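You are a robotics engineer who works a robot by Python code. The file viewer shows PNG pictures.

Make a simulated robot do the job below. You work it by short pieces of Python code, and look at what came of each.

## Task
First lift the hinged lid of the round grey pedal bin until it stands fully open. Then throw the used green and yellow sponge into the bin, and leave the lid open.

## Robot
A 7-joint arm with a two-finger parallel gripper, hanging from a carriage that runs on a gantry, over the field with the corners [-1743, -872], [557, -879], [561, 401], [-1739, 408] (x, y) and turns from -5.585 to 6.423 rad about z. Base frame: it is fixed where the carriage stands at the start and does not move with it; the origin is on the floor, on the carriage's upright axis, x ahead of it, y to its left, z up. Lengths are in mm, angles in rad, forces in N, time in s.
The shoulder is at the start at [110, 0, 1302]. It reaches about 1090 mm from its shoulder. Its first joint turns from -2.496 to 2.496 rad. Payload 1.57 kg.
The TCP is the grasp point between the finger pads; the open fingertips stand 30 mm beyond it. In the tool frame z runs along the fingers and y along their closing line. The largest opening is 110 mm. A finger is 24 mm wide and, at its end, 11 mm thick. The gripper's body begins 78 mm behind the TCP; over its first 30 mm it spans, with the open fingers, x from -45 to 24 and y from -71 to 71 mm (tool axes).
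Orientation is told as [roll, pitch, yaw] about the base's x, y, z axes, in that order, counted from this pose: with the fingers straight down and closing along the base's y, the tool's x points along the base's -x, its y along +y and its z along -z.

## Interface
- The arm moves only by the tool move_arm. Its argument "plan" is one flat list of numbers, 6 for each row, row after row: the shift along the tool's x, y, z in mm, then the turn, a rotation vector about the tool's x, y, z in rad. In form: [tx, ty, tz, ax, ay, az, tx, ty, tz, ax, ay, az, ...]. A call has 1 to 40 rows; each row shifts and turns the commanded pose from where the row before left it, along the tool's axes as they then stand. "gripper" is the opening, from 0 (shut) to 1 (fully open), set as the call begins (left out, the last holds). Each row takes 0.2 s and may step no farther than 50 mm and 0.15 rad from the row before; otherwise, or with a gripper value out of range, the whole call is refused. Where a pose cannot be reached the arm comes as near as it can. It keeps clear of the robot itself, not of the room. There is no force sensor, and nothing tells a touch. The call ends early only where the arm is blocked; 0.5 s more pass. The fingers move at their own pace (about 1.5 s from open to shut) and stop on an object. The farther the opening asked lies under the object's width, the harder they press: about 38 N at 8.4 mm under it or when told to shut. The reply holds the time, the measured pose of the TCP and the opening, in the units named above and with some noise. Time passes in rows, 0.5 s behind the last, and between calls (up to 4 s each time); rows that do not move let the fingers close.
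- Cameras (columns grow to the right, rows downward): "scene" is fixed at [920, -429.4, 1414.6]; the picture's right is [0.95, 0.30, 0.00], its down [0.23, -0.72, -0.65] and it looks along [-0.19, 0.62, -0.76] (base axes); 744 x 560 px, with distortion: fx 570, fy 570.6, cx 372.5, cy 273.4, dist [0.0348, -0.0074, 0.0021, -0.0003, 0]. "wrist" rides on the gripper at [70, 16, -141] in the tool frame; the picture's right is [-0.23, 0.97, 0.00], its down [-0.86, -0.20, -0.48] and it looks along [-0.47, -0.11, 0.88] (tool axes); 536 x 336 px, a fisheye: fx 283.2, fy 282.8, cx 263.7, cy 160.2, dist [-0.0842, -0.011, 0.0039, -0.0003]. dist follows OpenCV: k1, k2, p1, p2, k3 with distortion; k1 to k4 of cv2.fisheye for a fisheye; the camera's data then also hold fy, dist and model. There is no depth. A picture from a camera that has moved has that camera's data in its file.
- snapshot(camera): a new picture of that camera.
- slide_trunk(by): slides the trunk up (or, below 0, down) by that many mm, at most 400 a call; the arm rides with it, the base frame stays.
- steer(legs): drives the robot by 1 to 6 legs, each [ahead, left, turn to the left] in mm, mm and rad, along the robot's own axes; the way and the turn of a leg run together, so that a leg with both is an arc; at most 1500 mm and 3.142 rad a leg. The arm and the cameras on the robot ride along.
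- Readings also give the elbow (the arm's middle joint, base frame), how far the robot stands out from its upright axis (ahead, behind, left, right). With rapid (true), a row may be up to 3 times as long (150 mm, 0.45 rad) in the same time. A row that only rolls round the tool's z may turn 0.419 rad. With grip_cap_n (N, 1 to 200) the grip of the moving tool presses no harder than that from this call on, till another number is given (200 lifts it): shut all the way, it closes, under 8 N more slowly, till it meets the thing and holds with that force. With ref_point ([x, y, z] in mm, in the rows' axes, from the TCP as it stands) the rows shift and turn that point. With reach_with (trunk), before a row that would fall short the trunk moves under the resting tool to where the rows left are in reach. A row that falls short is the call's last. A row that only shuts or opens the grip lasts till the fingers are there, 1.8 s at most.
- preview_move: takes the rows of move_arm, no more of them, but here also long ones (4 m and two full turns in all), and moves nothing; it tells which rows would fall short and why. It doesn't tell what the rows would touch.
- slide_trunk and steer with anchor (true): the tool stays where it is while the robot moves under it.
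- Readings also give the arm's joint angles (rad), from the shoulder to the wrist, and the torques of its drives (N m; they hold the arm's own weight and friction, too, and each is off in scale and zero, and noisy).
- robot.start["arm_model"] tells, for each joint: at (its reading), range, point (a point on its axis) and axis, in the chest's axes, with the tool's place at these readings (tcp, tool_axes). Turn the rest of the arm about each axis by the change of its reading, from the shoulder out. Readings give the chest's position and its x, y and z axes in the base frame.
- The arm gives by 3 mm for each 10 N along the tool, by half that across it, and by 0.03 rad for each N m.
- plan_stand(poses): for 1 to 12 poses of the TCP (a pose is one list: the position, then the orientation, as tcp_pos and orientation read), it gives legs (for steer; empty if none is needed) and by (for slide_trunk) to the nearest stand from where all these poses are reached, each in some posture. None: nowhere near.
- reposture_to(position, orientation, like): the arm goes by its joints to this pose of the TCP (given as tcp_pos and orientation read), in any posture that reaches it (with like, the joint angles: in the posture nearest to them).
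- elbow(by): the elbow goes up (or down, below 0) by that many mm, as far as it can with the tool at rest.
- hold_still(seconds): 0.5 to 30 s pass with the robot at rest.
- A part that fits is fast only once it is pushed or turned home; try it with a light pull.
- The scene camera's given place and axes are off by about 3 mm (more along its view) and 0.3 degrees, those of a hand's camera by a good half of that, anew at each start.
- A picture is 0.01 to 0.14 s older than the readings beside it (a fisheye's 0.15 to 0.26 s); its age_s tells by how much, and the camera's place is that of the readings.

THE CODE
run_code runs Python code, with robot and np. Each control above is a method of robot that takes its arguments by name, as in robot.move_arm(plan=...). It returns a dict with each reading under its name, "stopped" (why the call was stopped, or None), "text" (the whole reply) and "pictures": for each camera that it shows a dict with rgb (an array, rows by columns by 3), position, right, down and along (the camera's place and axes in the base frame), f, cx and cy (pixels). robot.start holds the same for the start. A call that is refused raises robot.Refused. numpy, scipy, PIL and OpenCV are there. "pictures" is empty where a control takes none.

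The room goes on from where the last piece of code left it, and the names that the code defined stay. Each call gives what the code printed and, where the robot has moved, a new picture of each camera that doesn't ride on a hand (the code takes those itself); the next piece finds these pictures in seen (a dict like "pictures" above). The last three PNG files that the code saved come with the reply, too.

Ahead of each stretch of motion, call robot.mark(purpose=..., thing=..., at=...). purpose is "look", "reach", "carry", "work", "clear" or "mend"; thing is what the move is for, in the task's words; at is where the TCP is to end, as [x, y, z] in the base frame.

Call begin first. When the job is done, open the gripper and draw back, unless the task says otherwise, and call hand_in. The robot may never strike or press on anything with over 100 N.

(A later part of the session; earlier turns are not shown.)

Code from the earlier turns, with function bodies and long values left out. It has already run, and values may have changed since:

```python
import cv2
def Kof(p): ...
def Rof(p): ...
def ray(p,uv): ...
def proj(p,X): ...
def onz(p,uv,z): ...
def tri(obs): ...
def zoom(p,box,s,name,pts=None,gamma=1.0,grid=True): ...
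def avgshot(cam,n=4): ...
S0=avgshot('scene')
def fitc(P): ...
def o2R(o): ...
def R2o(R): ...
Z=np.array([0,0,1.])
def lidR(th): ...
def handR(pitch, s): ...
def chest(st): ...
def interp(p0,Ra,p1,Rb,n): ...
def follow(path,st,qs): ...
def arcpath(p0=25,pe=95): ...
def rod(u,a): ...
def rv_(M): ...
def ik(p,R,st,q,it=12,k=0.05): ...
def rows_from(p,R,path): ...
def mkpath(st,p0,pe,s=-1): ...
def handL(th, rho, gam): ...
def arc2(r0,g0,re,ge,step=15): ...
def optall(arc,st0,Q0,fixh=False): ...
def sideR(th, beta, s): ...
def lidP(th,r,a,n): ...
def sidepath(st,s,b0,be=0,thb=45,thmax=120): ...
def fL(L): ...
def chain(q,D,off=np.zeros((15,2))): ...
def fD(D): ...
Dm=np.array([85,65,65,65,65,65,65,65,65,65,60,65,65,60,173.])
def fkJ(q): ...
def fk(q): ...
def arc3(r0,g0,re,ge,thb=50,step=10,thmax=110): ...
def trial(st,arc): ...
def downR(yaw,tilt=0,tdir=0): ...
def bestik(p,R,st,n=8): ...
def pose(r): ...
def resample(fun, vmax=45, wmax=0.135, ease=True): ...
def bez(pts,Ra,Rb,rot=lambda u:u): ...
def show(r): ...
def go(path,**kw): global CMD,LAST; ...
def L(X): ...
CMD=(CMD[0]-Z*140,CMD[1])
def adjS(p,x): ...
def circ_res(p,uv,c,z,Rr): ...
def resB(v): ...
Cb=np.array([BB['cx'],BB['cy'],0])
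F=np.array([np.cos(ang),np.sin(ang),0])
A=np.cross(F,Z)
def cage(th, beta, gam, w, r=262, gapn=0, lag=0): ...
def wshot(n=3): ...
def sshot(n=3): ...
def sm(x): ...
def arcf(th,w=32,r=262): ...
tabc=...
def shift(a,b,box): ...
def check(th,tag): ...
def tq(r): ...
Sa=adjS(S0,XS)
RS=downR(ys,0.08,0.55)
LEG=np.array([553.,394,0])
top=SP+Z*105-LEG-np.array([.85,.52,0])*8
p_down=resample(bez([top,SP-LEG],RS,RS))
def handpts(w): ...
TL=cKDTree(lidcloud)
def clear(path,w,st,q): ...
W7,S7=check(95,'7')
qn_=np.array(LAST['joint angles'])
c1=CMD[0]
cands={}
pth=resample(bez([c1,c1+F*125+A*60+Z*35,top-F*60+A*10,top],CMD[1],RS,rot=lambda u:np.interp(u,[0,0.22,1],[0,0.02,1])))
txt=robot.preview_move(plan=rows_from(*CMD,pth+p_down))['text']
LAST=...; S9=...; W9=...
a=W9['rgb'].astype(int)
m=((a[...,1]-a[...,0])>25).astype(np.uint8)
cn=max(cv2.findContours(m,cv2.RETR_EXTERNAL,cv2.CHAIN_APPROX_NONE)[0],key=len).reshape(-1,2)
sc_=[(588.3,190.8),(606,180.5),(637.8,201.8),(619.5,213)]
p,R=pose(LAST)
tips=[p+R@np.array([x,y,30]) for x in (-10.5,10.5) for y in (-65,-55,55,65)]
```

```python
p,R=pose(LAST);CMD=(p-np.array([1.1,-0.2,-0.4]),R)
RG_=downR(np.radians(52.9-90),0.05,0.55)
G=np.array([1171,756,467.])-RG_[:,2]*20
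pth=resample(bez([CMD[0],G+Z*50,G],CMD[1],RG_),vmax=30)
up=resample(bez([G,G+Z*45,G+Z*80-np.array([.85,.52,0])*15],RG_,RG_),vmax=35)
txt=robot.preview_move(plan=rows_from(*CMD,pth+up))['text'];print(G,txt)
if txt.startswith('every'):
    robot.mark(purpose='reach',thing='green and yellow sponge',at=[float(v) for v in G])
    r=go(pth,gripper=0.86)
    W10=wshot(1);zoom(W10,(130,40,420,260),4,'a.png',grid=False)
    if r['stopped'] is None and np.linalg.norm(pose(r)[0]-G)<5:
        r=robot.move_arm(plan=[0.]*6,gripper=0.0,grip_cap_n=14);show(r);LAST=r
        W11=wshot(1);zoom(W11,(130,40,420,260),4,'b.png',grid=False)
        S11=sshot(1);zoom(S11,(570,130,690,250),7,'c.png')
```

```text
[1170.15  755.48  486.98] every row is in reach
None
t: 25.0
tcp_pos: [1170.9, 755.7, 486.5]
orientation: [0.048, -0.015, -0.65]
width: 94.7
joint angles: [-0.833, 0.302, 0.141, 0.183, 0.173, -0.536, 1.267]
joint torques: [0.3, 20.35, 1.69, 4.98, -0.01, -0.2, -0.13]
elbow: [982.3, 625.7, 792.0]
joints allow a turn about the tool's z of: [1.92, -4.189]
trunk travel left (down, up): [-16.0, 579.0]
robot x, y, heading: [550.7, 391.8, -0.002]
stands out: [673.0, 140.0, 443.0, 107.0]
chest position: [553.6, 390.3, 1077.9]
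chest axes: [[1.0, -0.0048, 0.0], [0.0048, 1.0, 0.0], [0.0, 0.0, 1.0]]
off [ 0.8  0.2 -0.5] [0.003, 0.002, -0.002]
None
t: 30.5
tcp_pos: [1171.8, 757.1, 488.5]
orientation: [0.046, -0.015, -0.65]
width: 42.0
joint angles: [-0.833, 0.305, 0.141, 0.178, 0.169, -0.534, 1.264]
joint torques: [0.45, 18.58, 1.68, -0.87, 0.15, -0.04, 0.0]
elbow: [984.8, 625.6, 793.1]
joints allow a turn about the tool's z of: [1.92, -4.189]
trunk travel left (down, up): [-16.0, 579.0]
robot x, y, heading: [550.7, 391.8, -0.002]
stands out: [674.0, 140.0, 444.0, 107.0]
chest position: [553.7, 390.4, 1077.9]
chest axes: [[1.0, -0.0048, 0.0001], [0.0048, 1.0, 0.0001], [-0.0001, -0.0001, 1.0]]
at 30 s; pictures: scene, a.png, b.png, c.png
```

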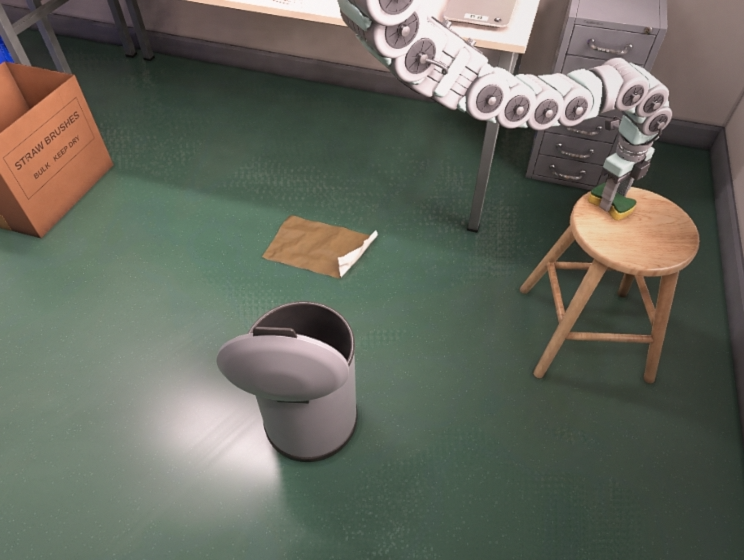

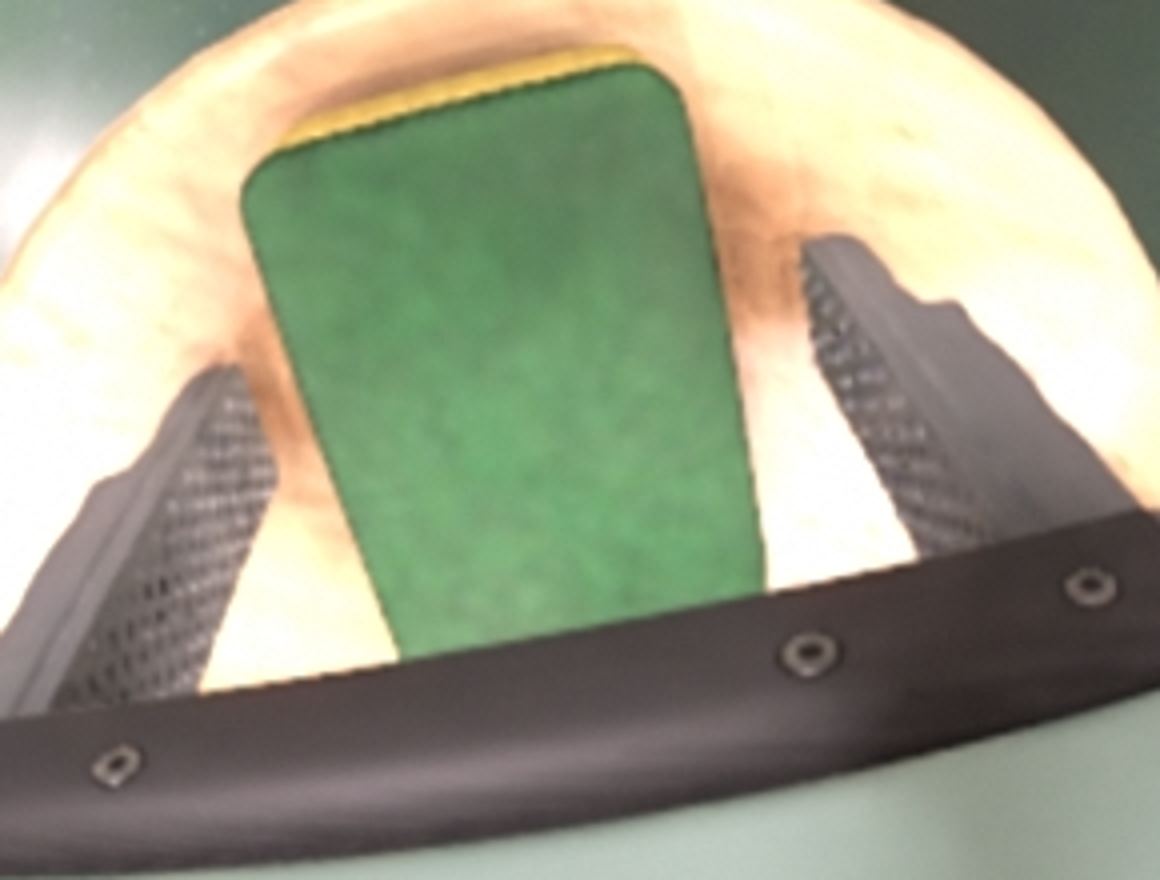

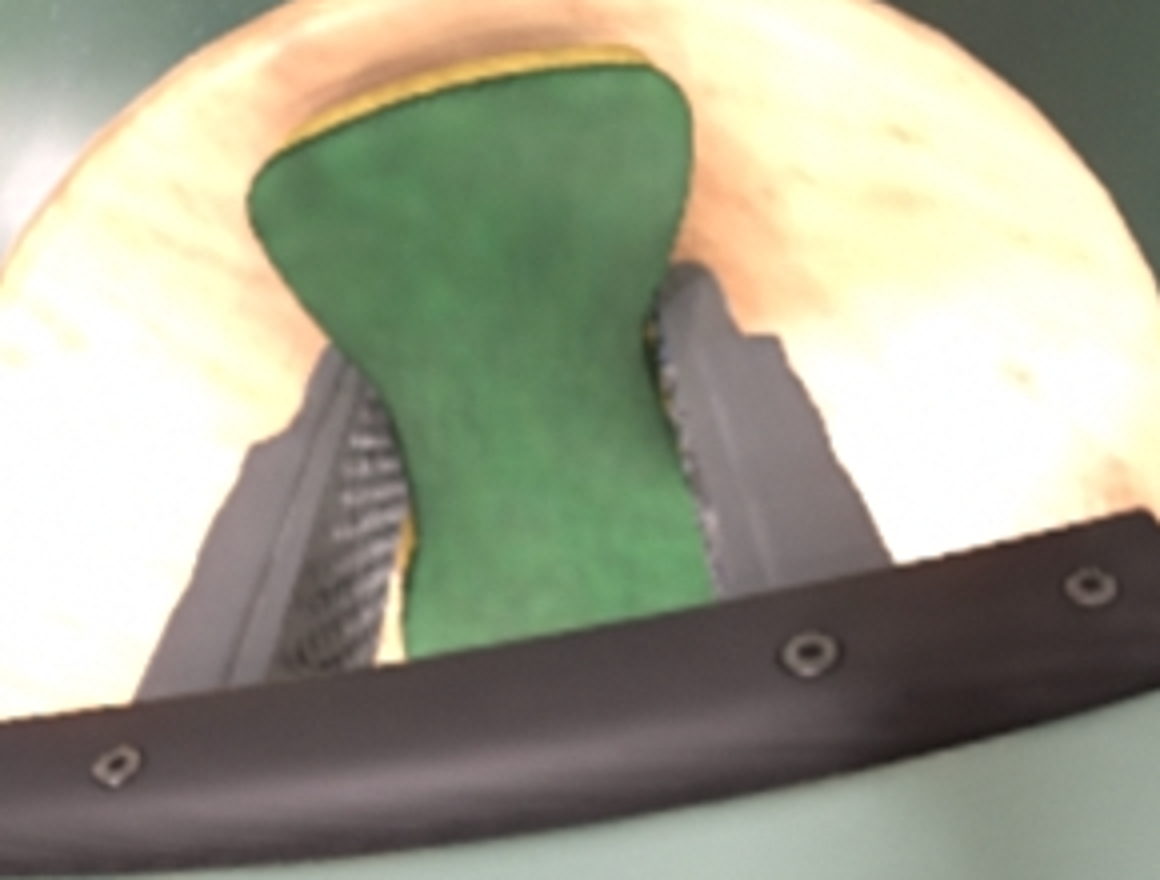

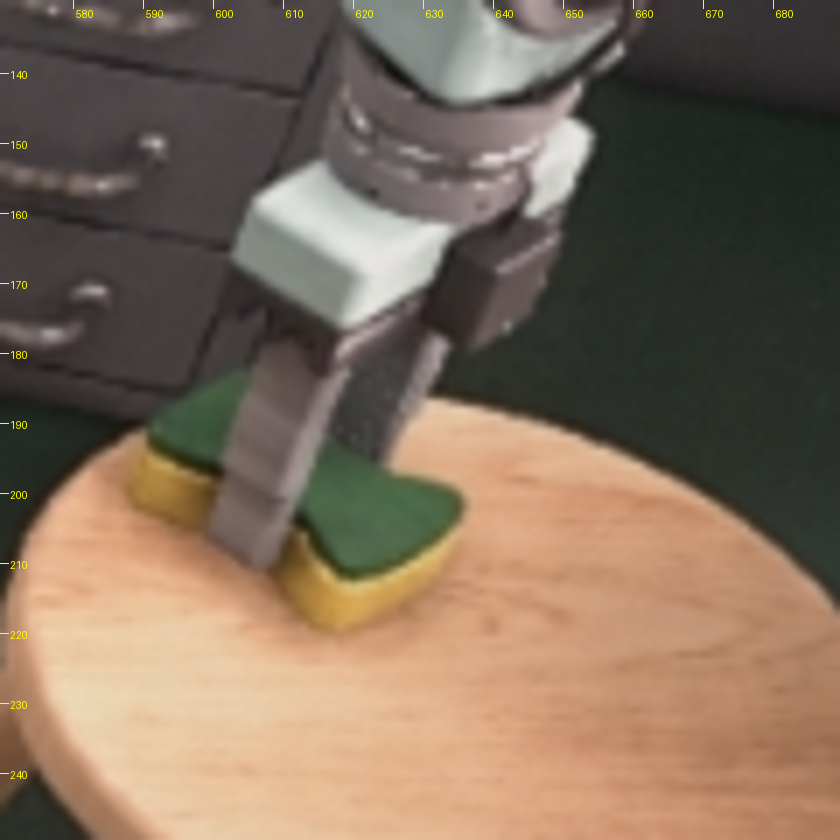

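```python
qg=np.array(LAST['joint angles']);rad=np.array([.83,.56,0])
U=G+Z*60-rad*20
up=resample(bez([G,G+Z*35,U],RG_,RG_),vmax=30)
DROP=Cb+F*12+Z*385; RDp=downR(np.radians(-37),0,0)
for tgt in [(-20,-120),(30,-90),(80,-50),(130,-20)]:
    d=np.array([tgt[0]-553.7,tgt[1]-390.4,0]);s=U+d
    dn=resample(bez([s,DROP+Z*110,DROP],RG_,RDp),vmax=40)
    print(tgt,s,robot.preview_move(plan=rows_from(*CMD,up+[(p-d,R) for p,R in dn]))['text'][:120])
    Qu,e=follow(up,(553.7,390.4,0.003,-138),qg)
    clear(dn,95,(tgt[0],tgt[1],0.003,-138),Qu[-1])
    arm=chain(Qu[-1],Dm)[4]+LAST['chest position'];print('  drive',min(TL.query(arm+d*k)[0].min() for k in np.linspace(0,1,30)))
```

```text
(-20, -120) [579.85 233.88 546.98] every row is in reach
hand [83, 77, 74, 68, 56, 52]
arm axis [190, 175, 161, 155, 151, 151]
1.6468619492153577e-06 [0.41 0.33 0.48 0.2  0.16 0.9  0.45] [-0.89  0.29  0.16  0.1   0.21 -0.43  1.23]
  drive 159.6135245753099
(30, -90) [629.85 263.88 546.98] every row is in reach
hand [97, 87, 78, 70, 57, 52]
arm axis [206, 186, 169, 157, 152, 151]
4.032082877780151e-08 [0.44 0.23 0.57 0.3  0.22 0.92 0.49] [-1.08  0.17  0.3   0.24  0.52 -0.51  1.39]
  drive 175.05263725794873
(80, -50) [679.85 303.88 546.98] every row is in reach
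hand [130, 114, 100, 87, 78, 65, 54, 52]
arm axis [214, 196, 181, 172, 165, 150, 142, 138]
4.359062138359433e-08 [0.45 0.24 0.7  0.43 0.3  0.93 0.55] [-1.12  0.07  0.39  0.33  0.75 -0.53  1.59]
  drive 201.78594807348722
(130, -20) [729.85 333.88 546.98] every row is in reach
hand [161, 140, 117, 103, 90, 79, 65, 54, 52]
arm axis [206, 187, 173, 160, 153, 148, 136, 124, 119]
4.236973521142135e-08 [0.44 0.24 0.77 0.56 0.34 0.94 0.6 ] [-1.09  0.01  0.43  0.4   0.86 -0.54  1.76]
  drive 216.78110345112697
at 30 s; pictures: scene
```

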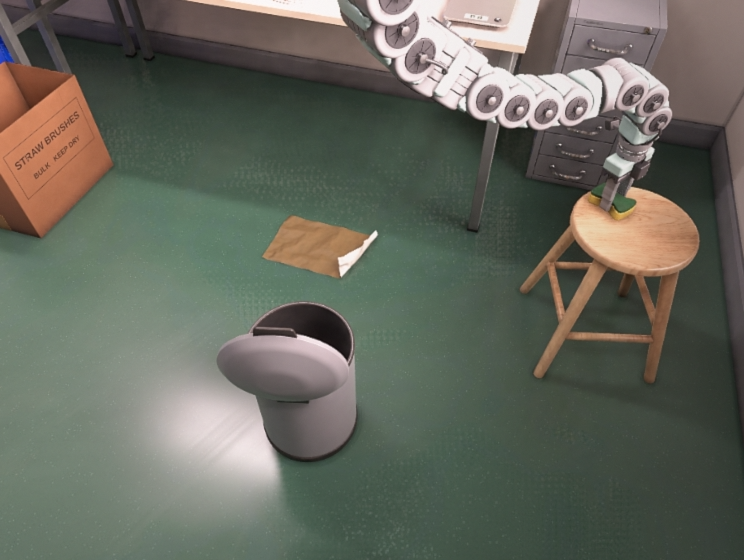

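```python
robot.mark(purpose='carry',thing='green and yellow sponge',at=[float(v) for v in DROP])
r=go(up)
W12=wshot(1);a=W12['rgb'].astype(int)[110:170,245:285];held=((a[...,1]-a[...,0])>20).mean();print('held',held,r['width'])
OFF=pose(r)[0]-CMD[0]
if held>0.8 and 30<r['width']<55:
    r=robot.steer(legs=[[-502.,-461.,0.]]);show(r);LAST=r
    CMD=(pose(r)[0]-OFF,pose(r)[1])
W13=wshot();S13=sshot()
rim0=[Cb+122*np.array([np.cos(t),np.sin(t),0])+Z*347 for t in np.linspace(0,6.28,60)]
zoom(W13,(0,0,536,336),2,'a.png',grid=False,pts=proj(W13,rim0))
```

```text
None
t: 31.8
tcp_pos: [1155.9, 744.1, 549.0]
orientation: [0.05, -0.021, -0.649]
width: 37.7
joint angles: [-0.794, 0.264, 0.141, 0.298, 0.211, -0.648, 1.321]
joint torques: [0.18, 18.66, 1.41, 5.4, 0.18, -0.03, -0.17]
elbow: [971.7, 600.4, 793.5]
joints allow a turn about the tool's z of: [1.745, -4.189]
trunk travel left (down, up): [-16.0, 579.0]
robot x, y, heading: [550.7, 391.9, -0.002]
stands out: [657.0, 140.0, 431.0, 107.0]
chest position: [553.2, 390.2, 1076.7]
chest axes: [[1.0, -0.0048, 0.0002], [0.0048, 1.0, -0.0001], [-0.0002, 0.0001, 1.0]]
off [ 2.4 -0.2  2. ] [0.001, -0.004, -0.001]
held 1.0 37.7
None
t: 36.2
tcp_pos: [651.3, 287.1, 548.6]
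orientation: [0.049, -0.017, -0.647]
width: 33.5
joint angles: [-0.791, 0.265, 0.14, 0.298, 0.208, -0.649, 1.321]
joint torques: [0.27, 20.9, 2.07, 3.48, 0.13, 0.13, -0.09]
elbow: [470.3, 146.0, 793.4]
trunk travel left (down, up): [-16.0, 579.0]
robot x, y, heading: [47.9, -65.0, -0.008]
stands out: [657.0, 140.0, 432.0, 107.0]
chest position: [49.3, -66.8, 1076.9]
chest axes: [[1.0, -0.0047, -0.0001], [0.0047, 1.0, 0.0], [0.0001, 0.0, 1.0]]
at 36 s; pictures: scene, a.png
```

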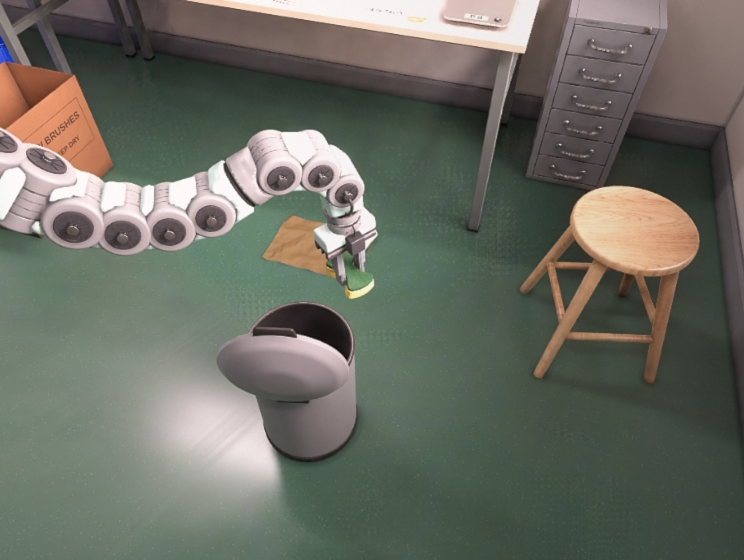

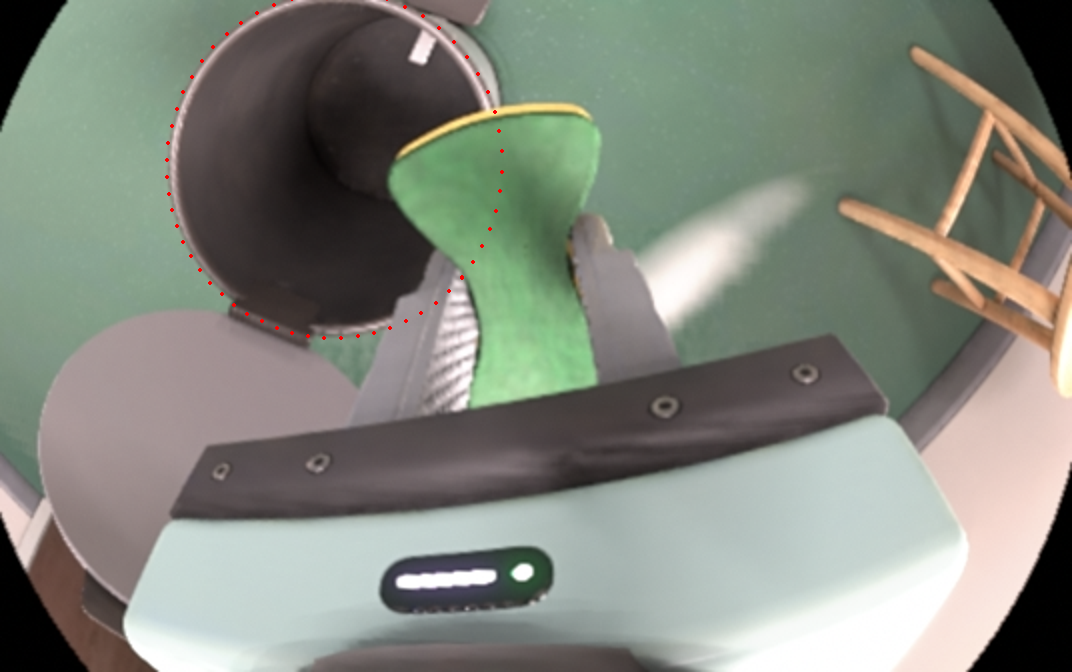

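```python
DROP=Cb+F*12+Z*375
dn=resample(bez([CMD[0],DROP+Z*120,DROP],CMD[1],RDp),vmax=40)
txt=robot.preview_move(plan=rows_from(*CMD,dn))['text'];print(txt)
clear(dn,100,(49.3,-66.8,0.004,-139),np.array(LAST['joint angles']))
if txt.startswith('every'):
    robot.mark(purpose='carry',thing='green and yellow sponge',at=[float(v) for v in DROP])
    r=go(dn)
    if r['stopped'] is None and np.linalg.norm(pose(r)[0]-DROP)<8:
        robot.mark(purpose='clear',thing='green and yellow sponge',at=[float(v) for v in DROP])
        r=robot.move_arm(plan=[0.]*6,gripper=1.0,grip_cap_n=200);show(r);LAST=r
    W14=wshot();zoom(W14,(0,0,536,336),2,'a.png',grid=False,gamma=0.7)
```

```text
every row is in reach
hand [118, 104, 93, 82, 73, 57, 49, 49]
arm axis [212, 198, 187, 173, 160, 154, 151, 149]
1.3061809188255925e-07 [0.4  0.25 0.46 0.41 0.19 0.97 0.5 ] [-0.99  0.13  0.27  0.29  0.49 -0.53  1.43]
None
t: 38.3
tcp_pos: [554.7, 216.9, 376.3]
orientation: [-0.002, 0.001, -0.648]
width: 33.1
joint angles: [-0.757, 0.138, 0.099, 0.312, 0.183, -0.559, 1.339]
joint torques: [-0.14, 17.98, 1.62, 0.03, 0.08, -0.14, -0.09]
elbow: [387.2, 78.7, 680.9]
joints allow a turn about the tool's z of: [1.745, -4.363]
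trunk travel left (down, up): [-16.0, 579.0]
robot x, y, heading: [47.9, -65.1, -0.008]
stands out: [572.0, 140.0, 365.0, 107.0]
chest position: [49.4, -66.7, 1076.9]
chest axes: [[1.0, -0.0047, 0.0], [0.0047, 1.0, 0.0001], [0.0, -0.0001, 1.0]]
off [1.5 1.1 1.3] [-0.001, 0.002, -0.002]
None
t: 39.6
tcp_pos: [554.3, 216.6, 376.3]
orientation: [0.001, -0.004, -0.647]
width: 109.7
joint angles: [-0.757, 0.136, 0.099, 0.316, 0.182, -0.559, 1.34]
joint torques: [0.09, 16.1, 1.61, 2.72, 0.1, 0.04, -0.09]
elbow: [385.7, 80.2, 678.7]
joints allow a turn about the tool's z of: [1.745, -4.363]
trunk travel left (down, up): [-16.0, 579.0]
robot x, y, heading: [47.9, -65.1, -0.008]
stands out: [571.0, 140.0, 364.0, 107.0]
chest position: [49.4, -66.8, 1076.9]
chest axes: [[1.0, -0.0047, 0.0], [0.0047, 1.0, 0.0], [0.0, 0.0, 1.0]]
at 40 s; pictures: scene, a.png
```

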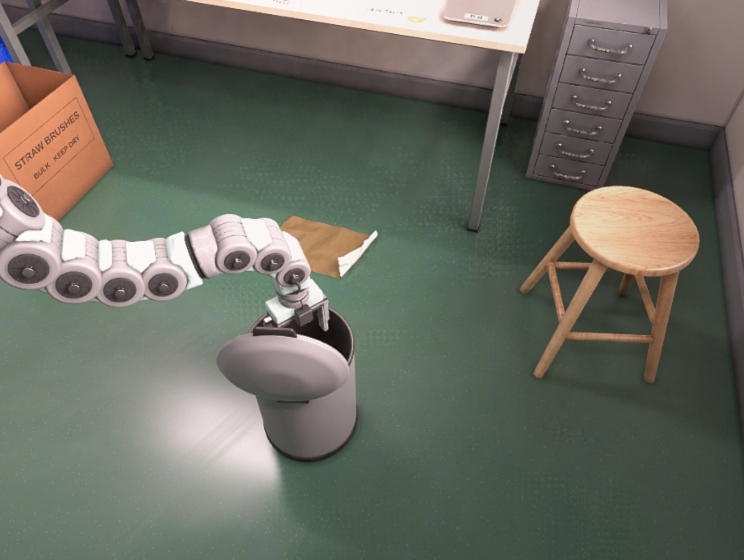

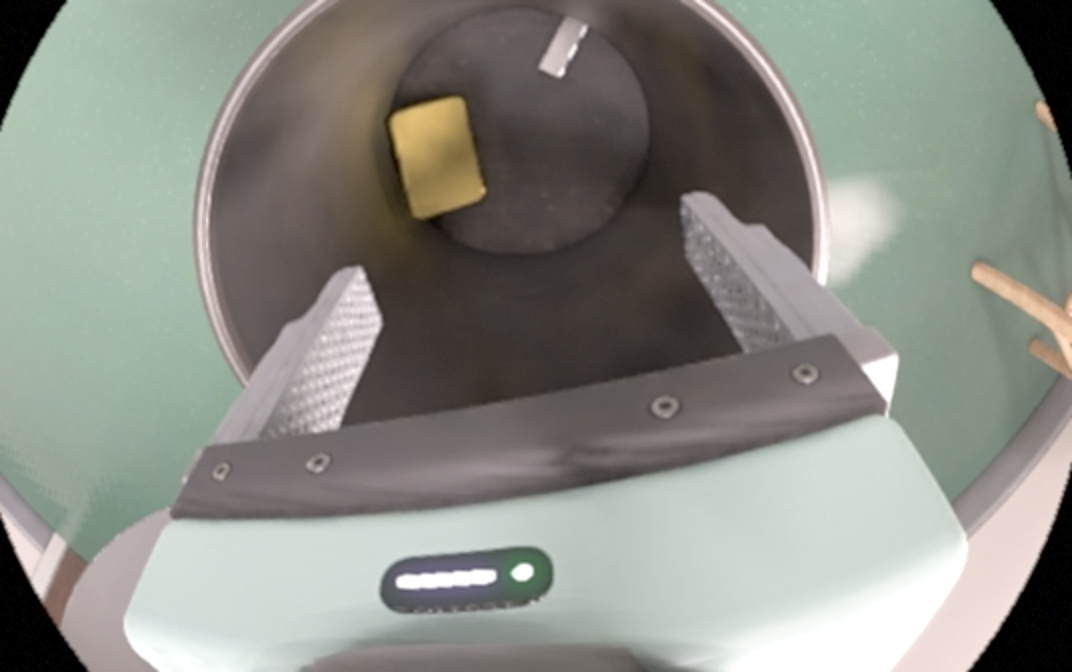

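```python
END=np.array([590,370,570.])
bk=resample(bez([CMD[0],CMD[0]+Z*110+F*15,END],CMD[1],downR(np.radians(-37),0.12,0.7)),vmax=42)
txt=robot.preview_move(plan=rows_from(*CMD,bk))['text'];print(txt)
clear(bk,110,(49.3,-66.8,0.004,-139),np.array(LAST['joint angles']))
if txt.startswith('every'):
    robot.mark(purpose='clear',thing='pedal bin',at=[float(v) for v in END])
    go(bk)
W15=wshot();S15=sshot()
print('lid',shift(S9,S15,(262,322,345,352)),'base',shift(S0,S15,(275,435,355,468)),'stool',shift(S0,S15,(640,230,705,285)))
zoom(W15,(0,0,536,336),2,'a.png',grid=False,gamma=0.7);zoom(S15,(190,280,380,470),5,'b.png',pts=proj(S15,tabc(94)))
```

```text
every row is in reach
hand [43, 53, 76, 104, 132, 153, 168, 178, 183]
arm axis [153, 162, 177, 195, 202, 215, 236, 255, 266]
3.7401145016086335e-08 [0.47 0.26 0.52 0.46 0.17 0.96 0.52] [-1.16  0.25  0.32  0.3   0.48 -0.63  1.55]
None
t: 42.0
tcp_pos: [591.7, 370.6, 571.1]
orientation: [0.114, -0.031, -0.652]
width: 109.7
joint angles: [-0.871, 0.257, 0.065, 0.335, 0.089, -0.665, 1.473]
joint torques: [-0.25, 21.96, 0.87, 3.17, 0.14, 0.2, -0.09]
elbow: [422.9, 194.0, 791.8]
joints allow a turn about the tool's z of: [1.571, -4.538]
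trunk travel left (down, up): [-16.0, 579.0]
robot x, y, heading: [47.9, -65.1, -0.008]
stands out: [593.0, 140.0, 506.0, 107.0]
chest position: [49.4, -66.9, 1077.2]
chest axes: [[1.0, -0.0048, 0.0], [0.0048, 1.0, -0.0001], [0.0, 0.0001, 1.0]]
off [1.7 0.6 1.1] [-0.005, -0.002, -0.005]
lid (array([-0.02,  0.  ]), 1.0) base (array([0.16, 0.05]), 0.993) stool (array([0., 0.]), 0.999)
at 42 s; pictures: scene, a.png, b.png
```

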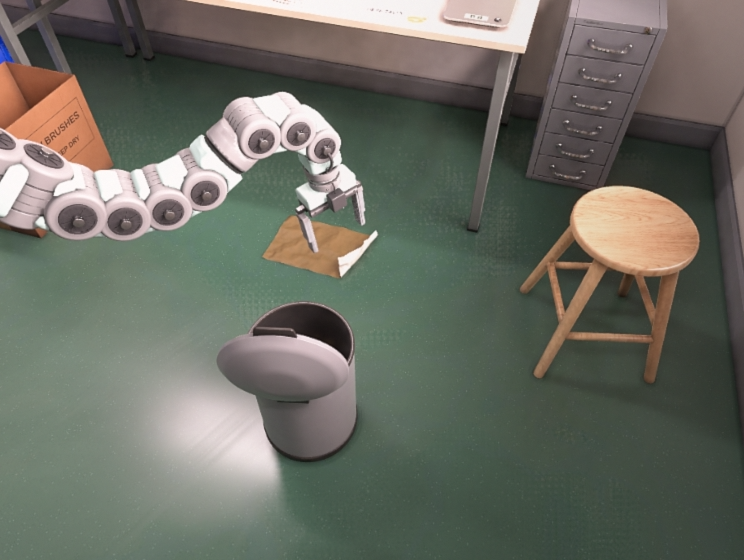

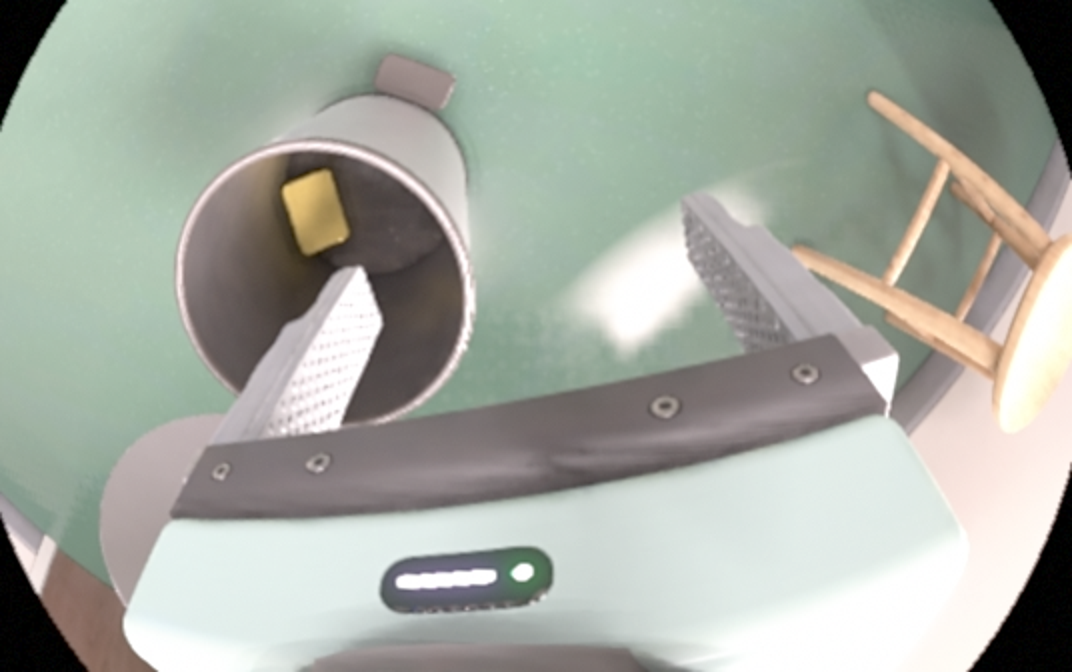

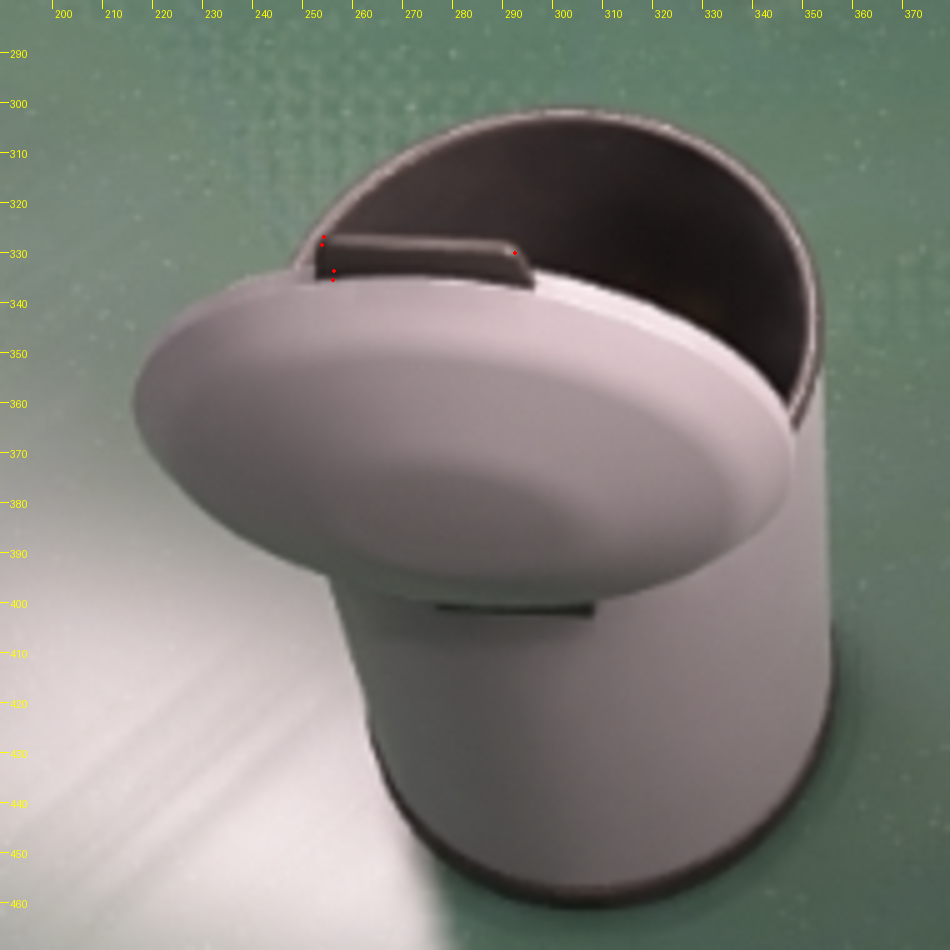

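Request:
hand_in()

```text
Handed in.
```

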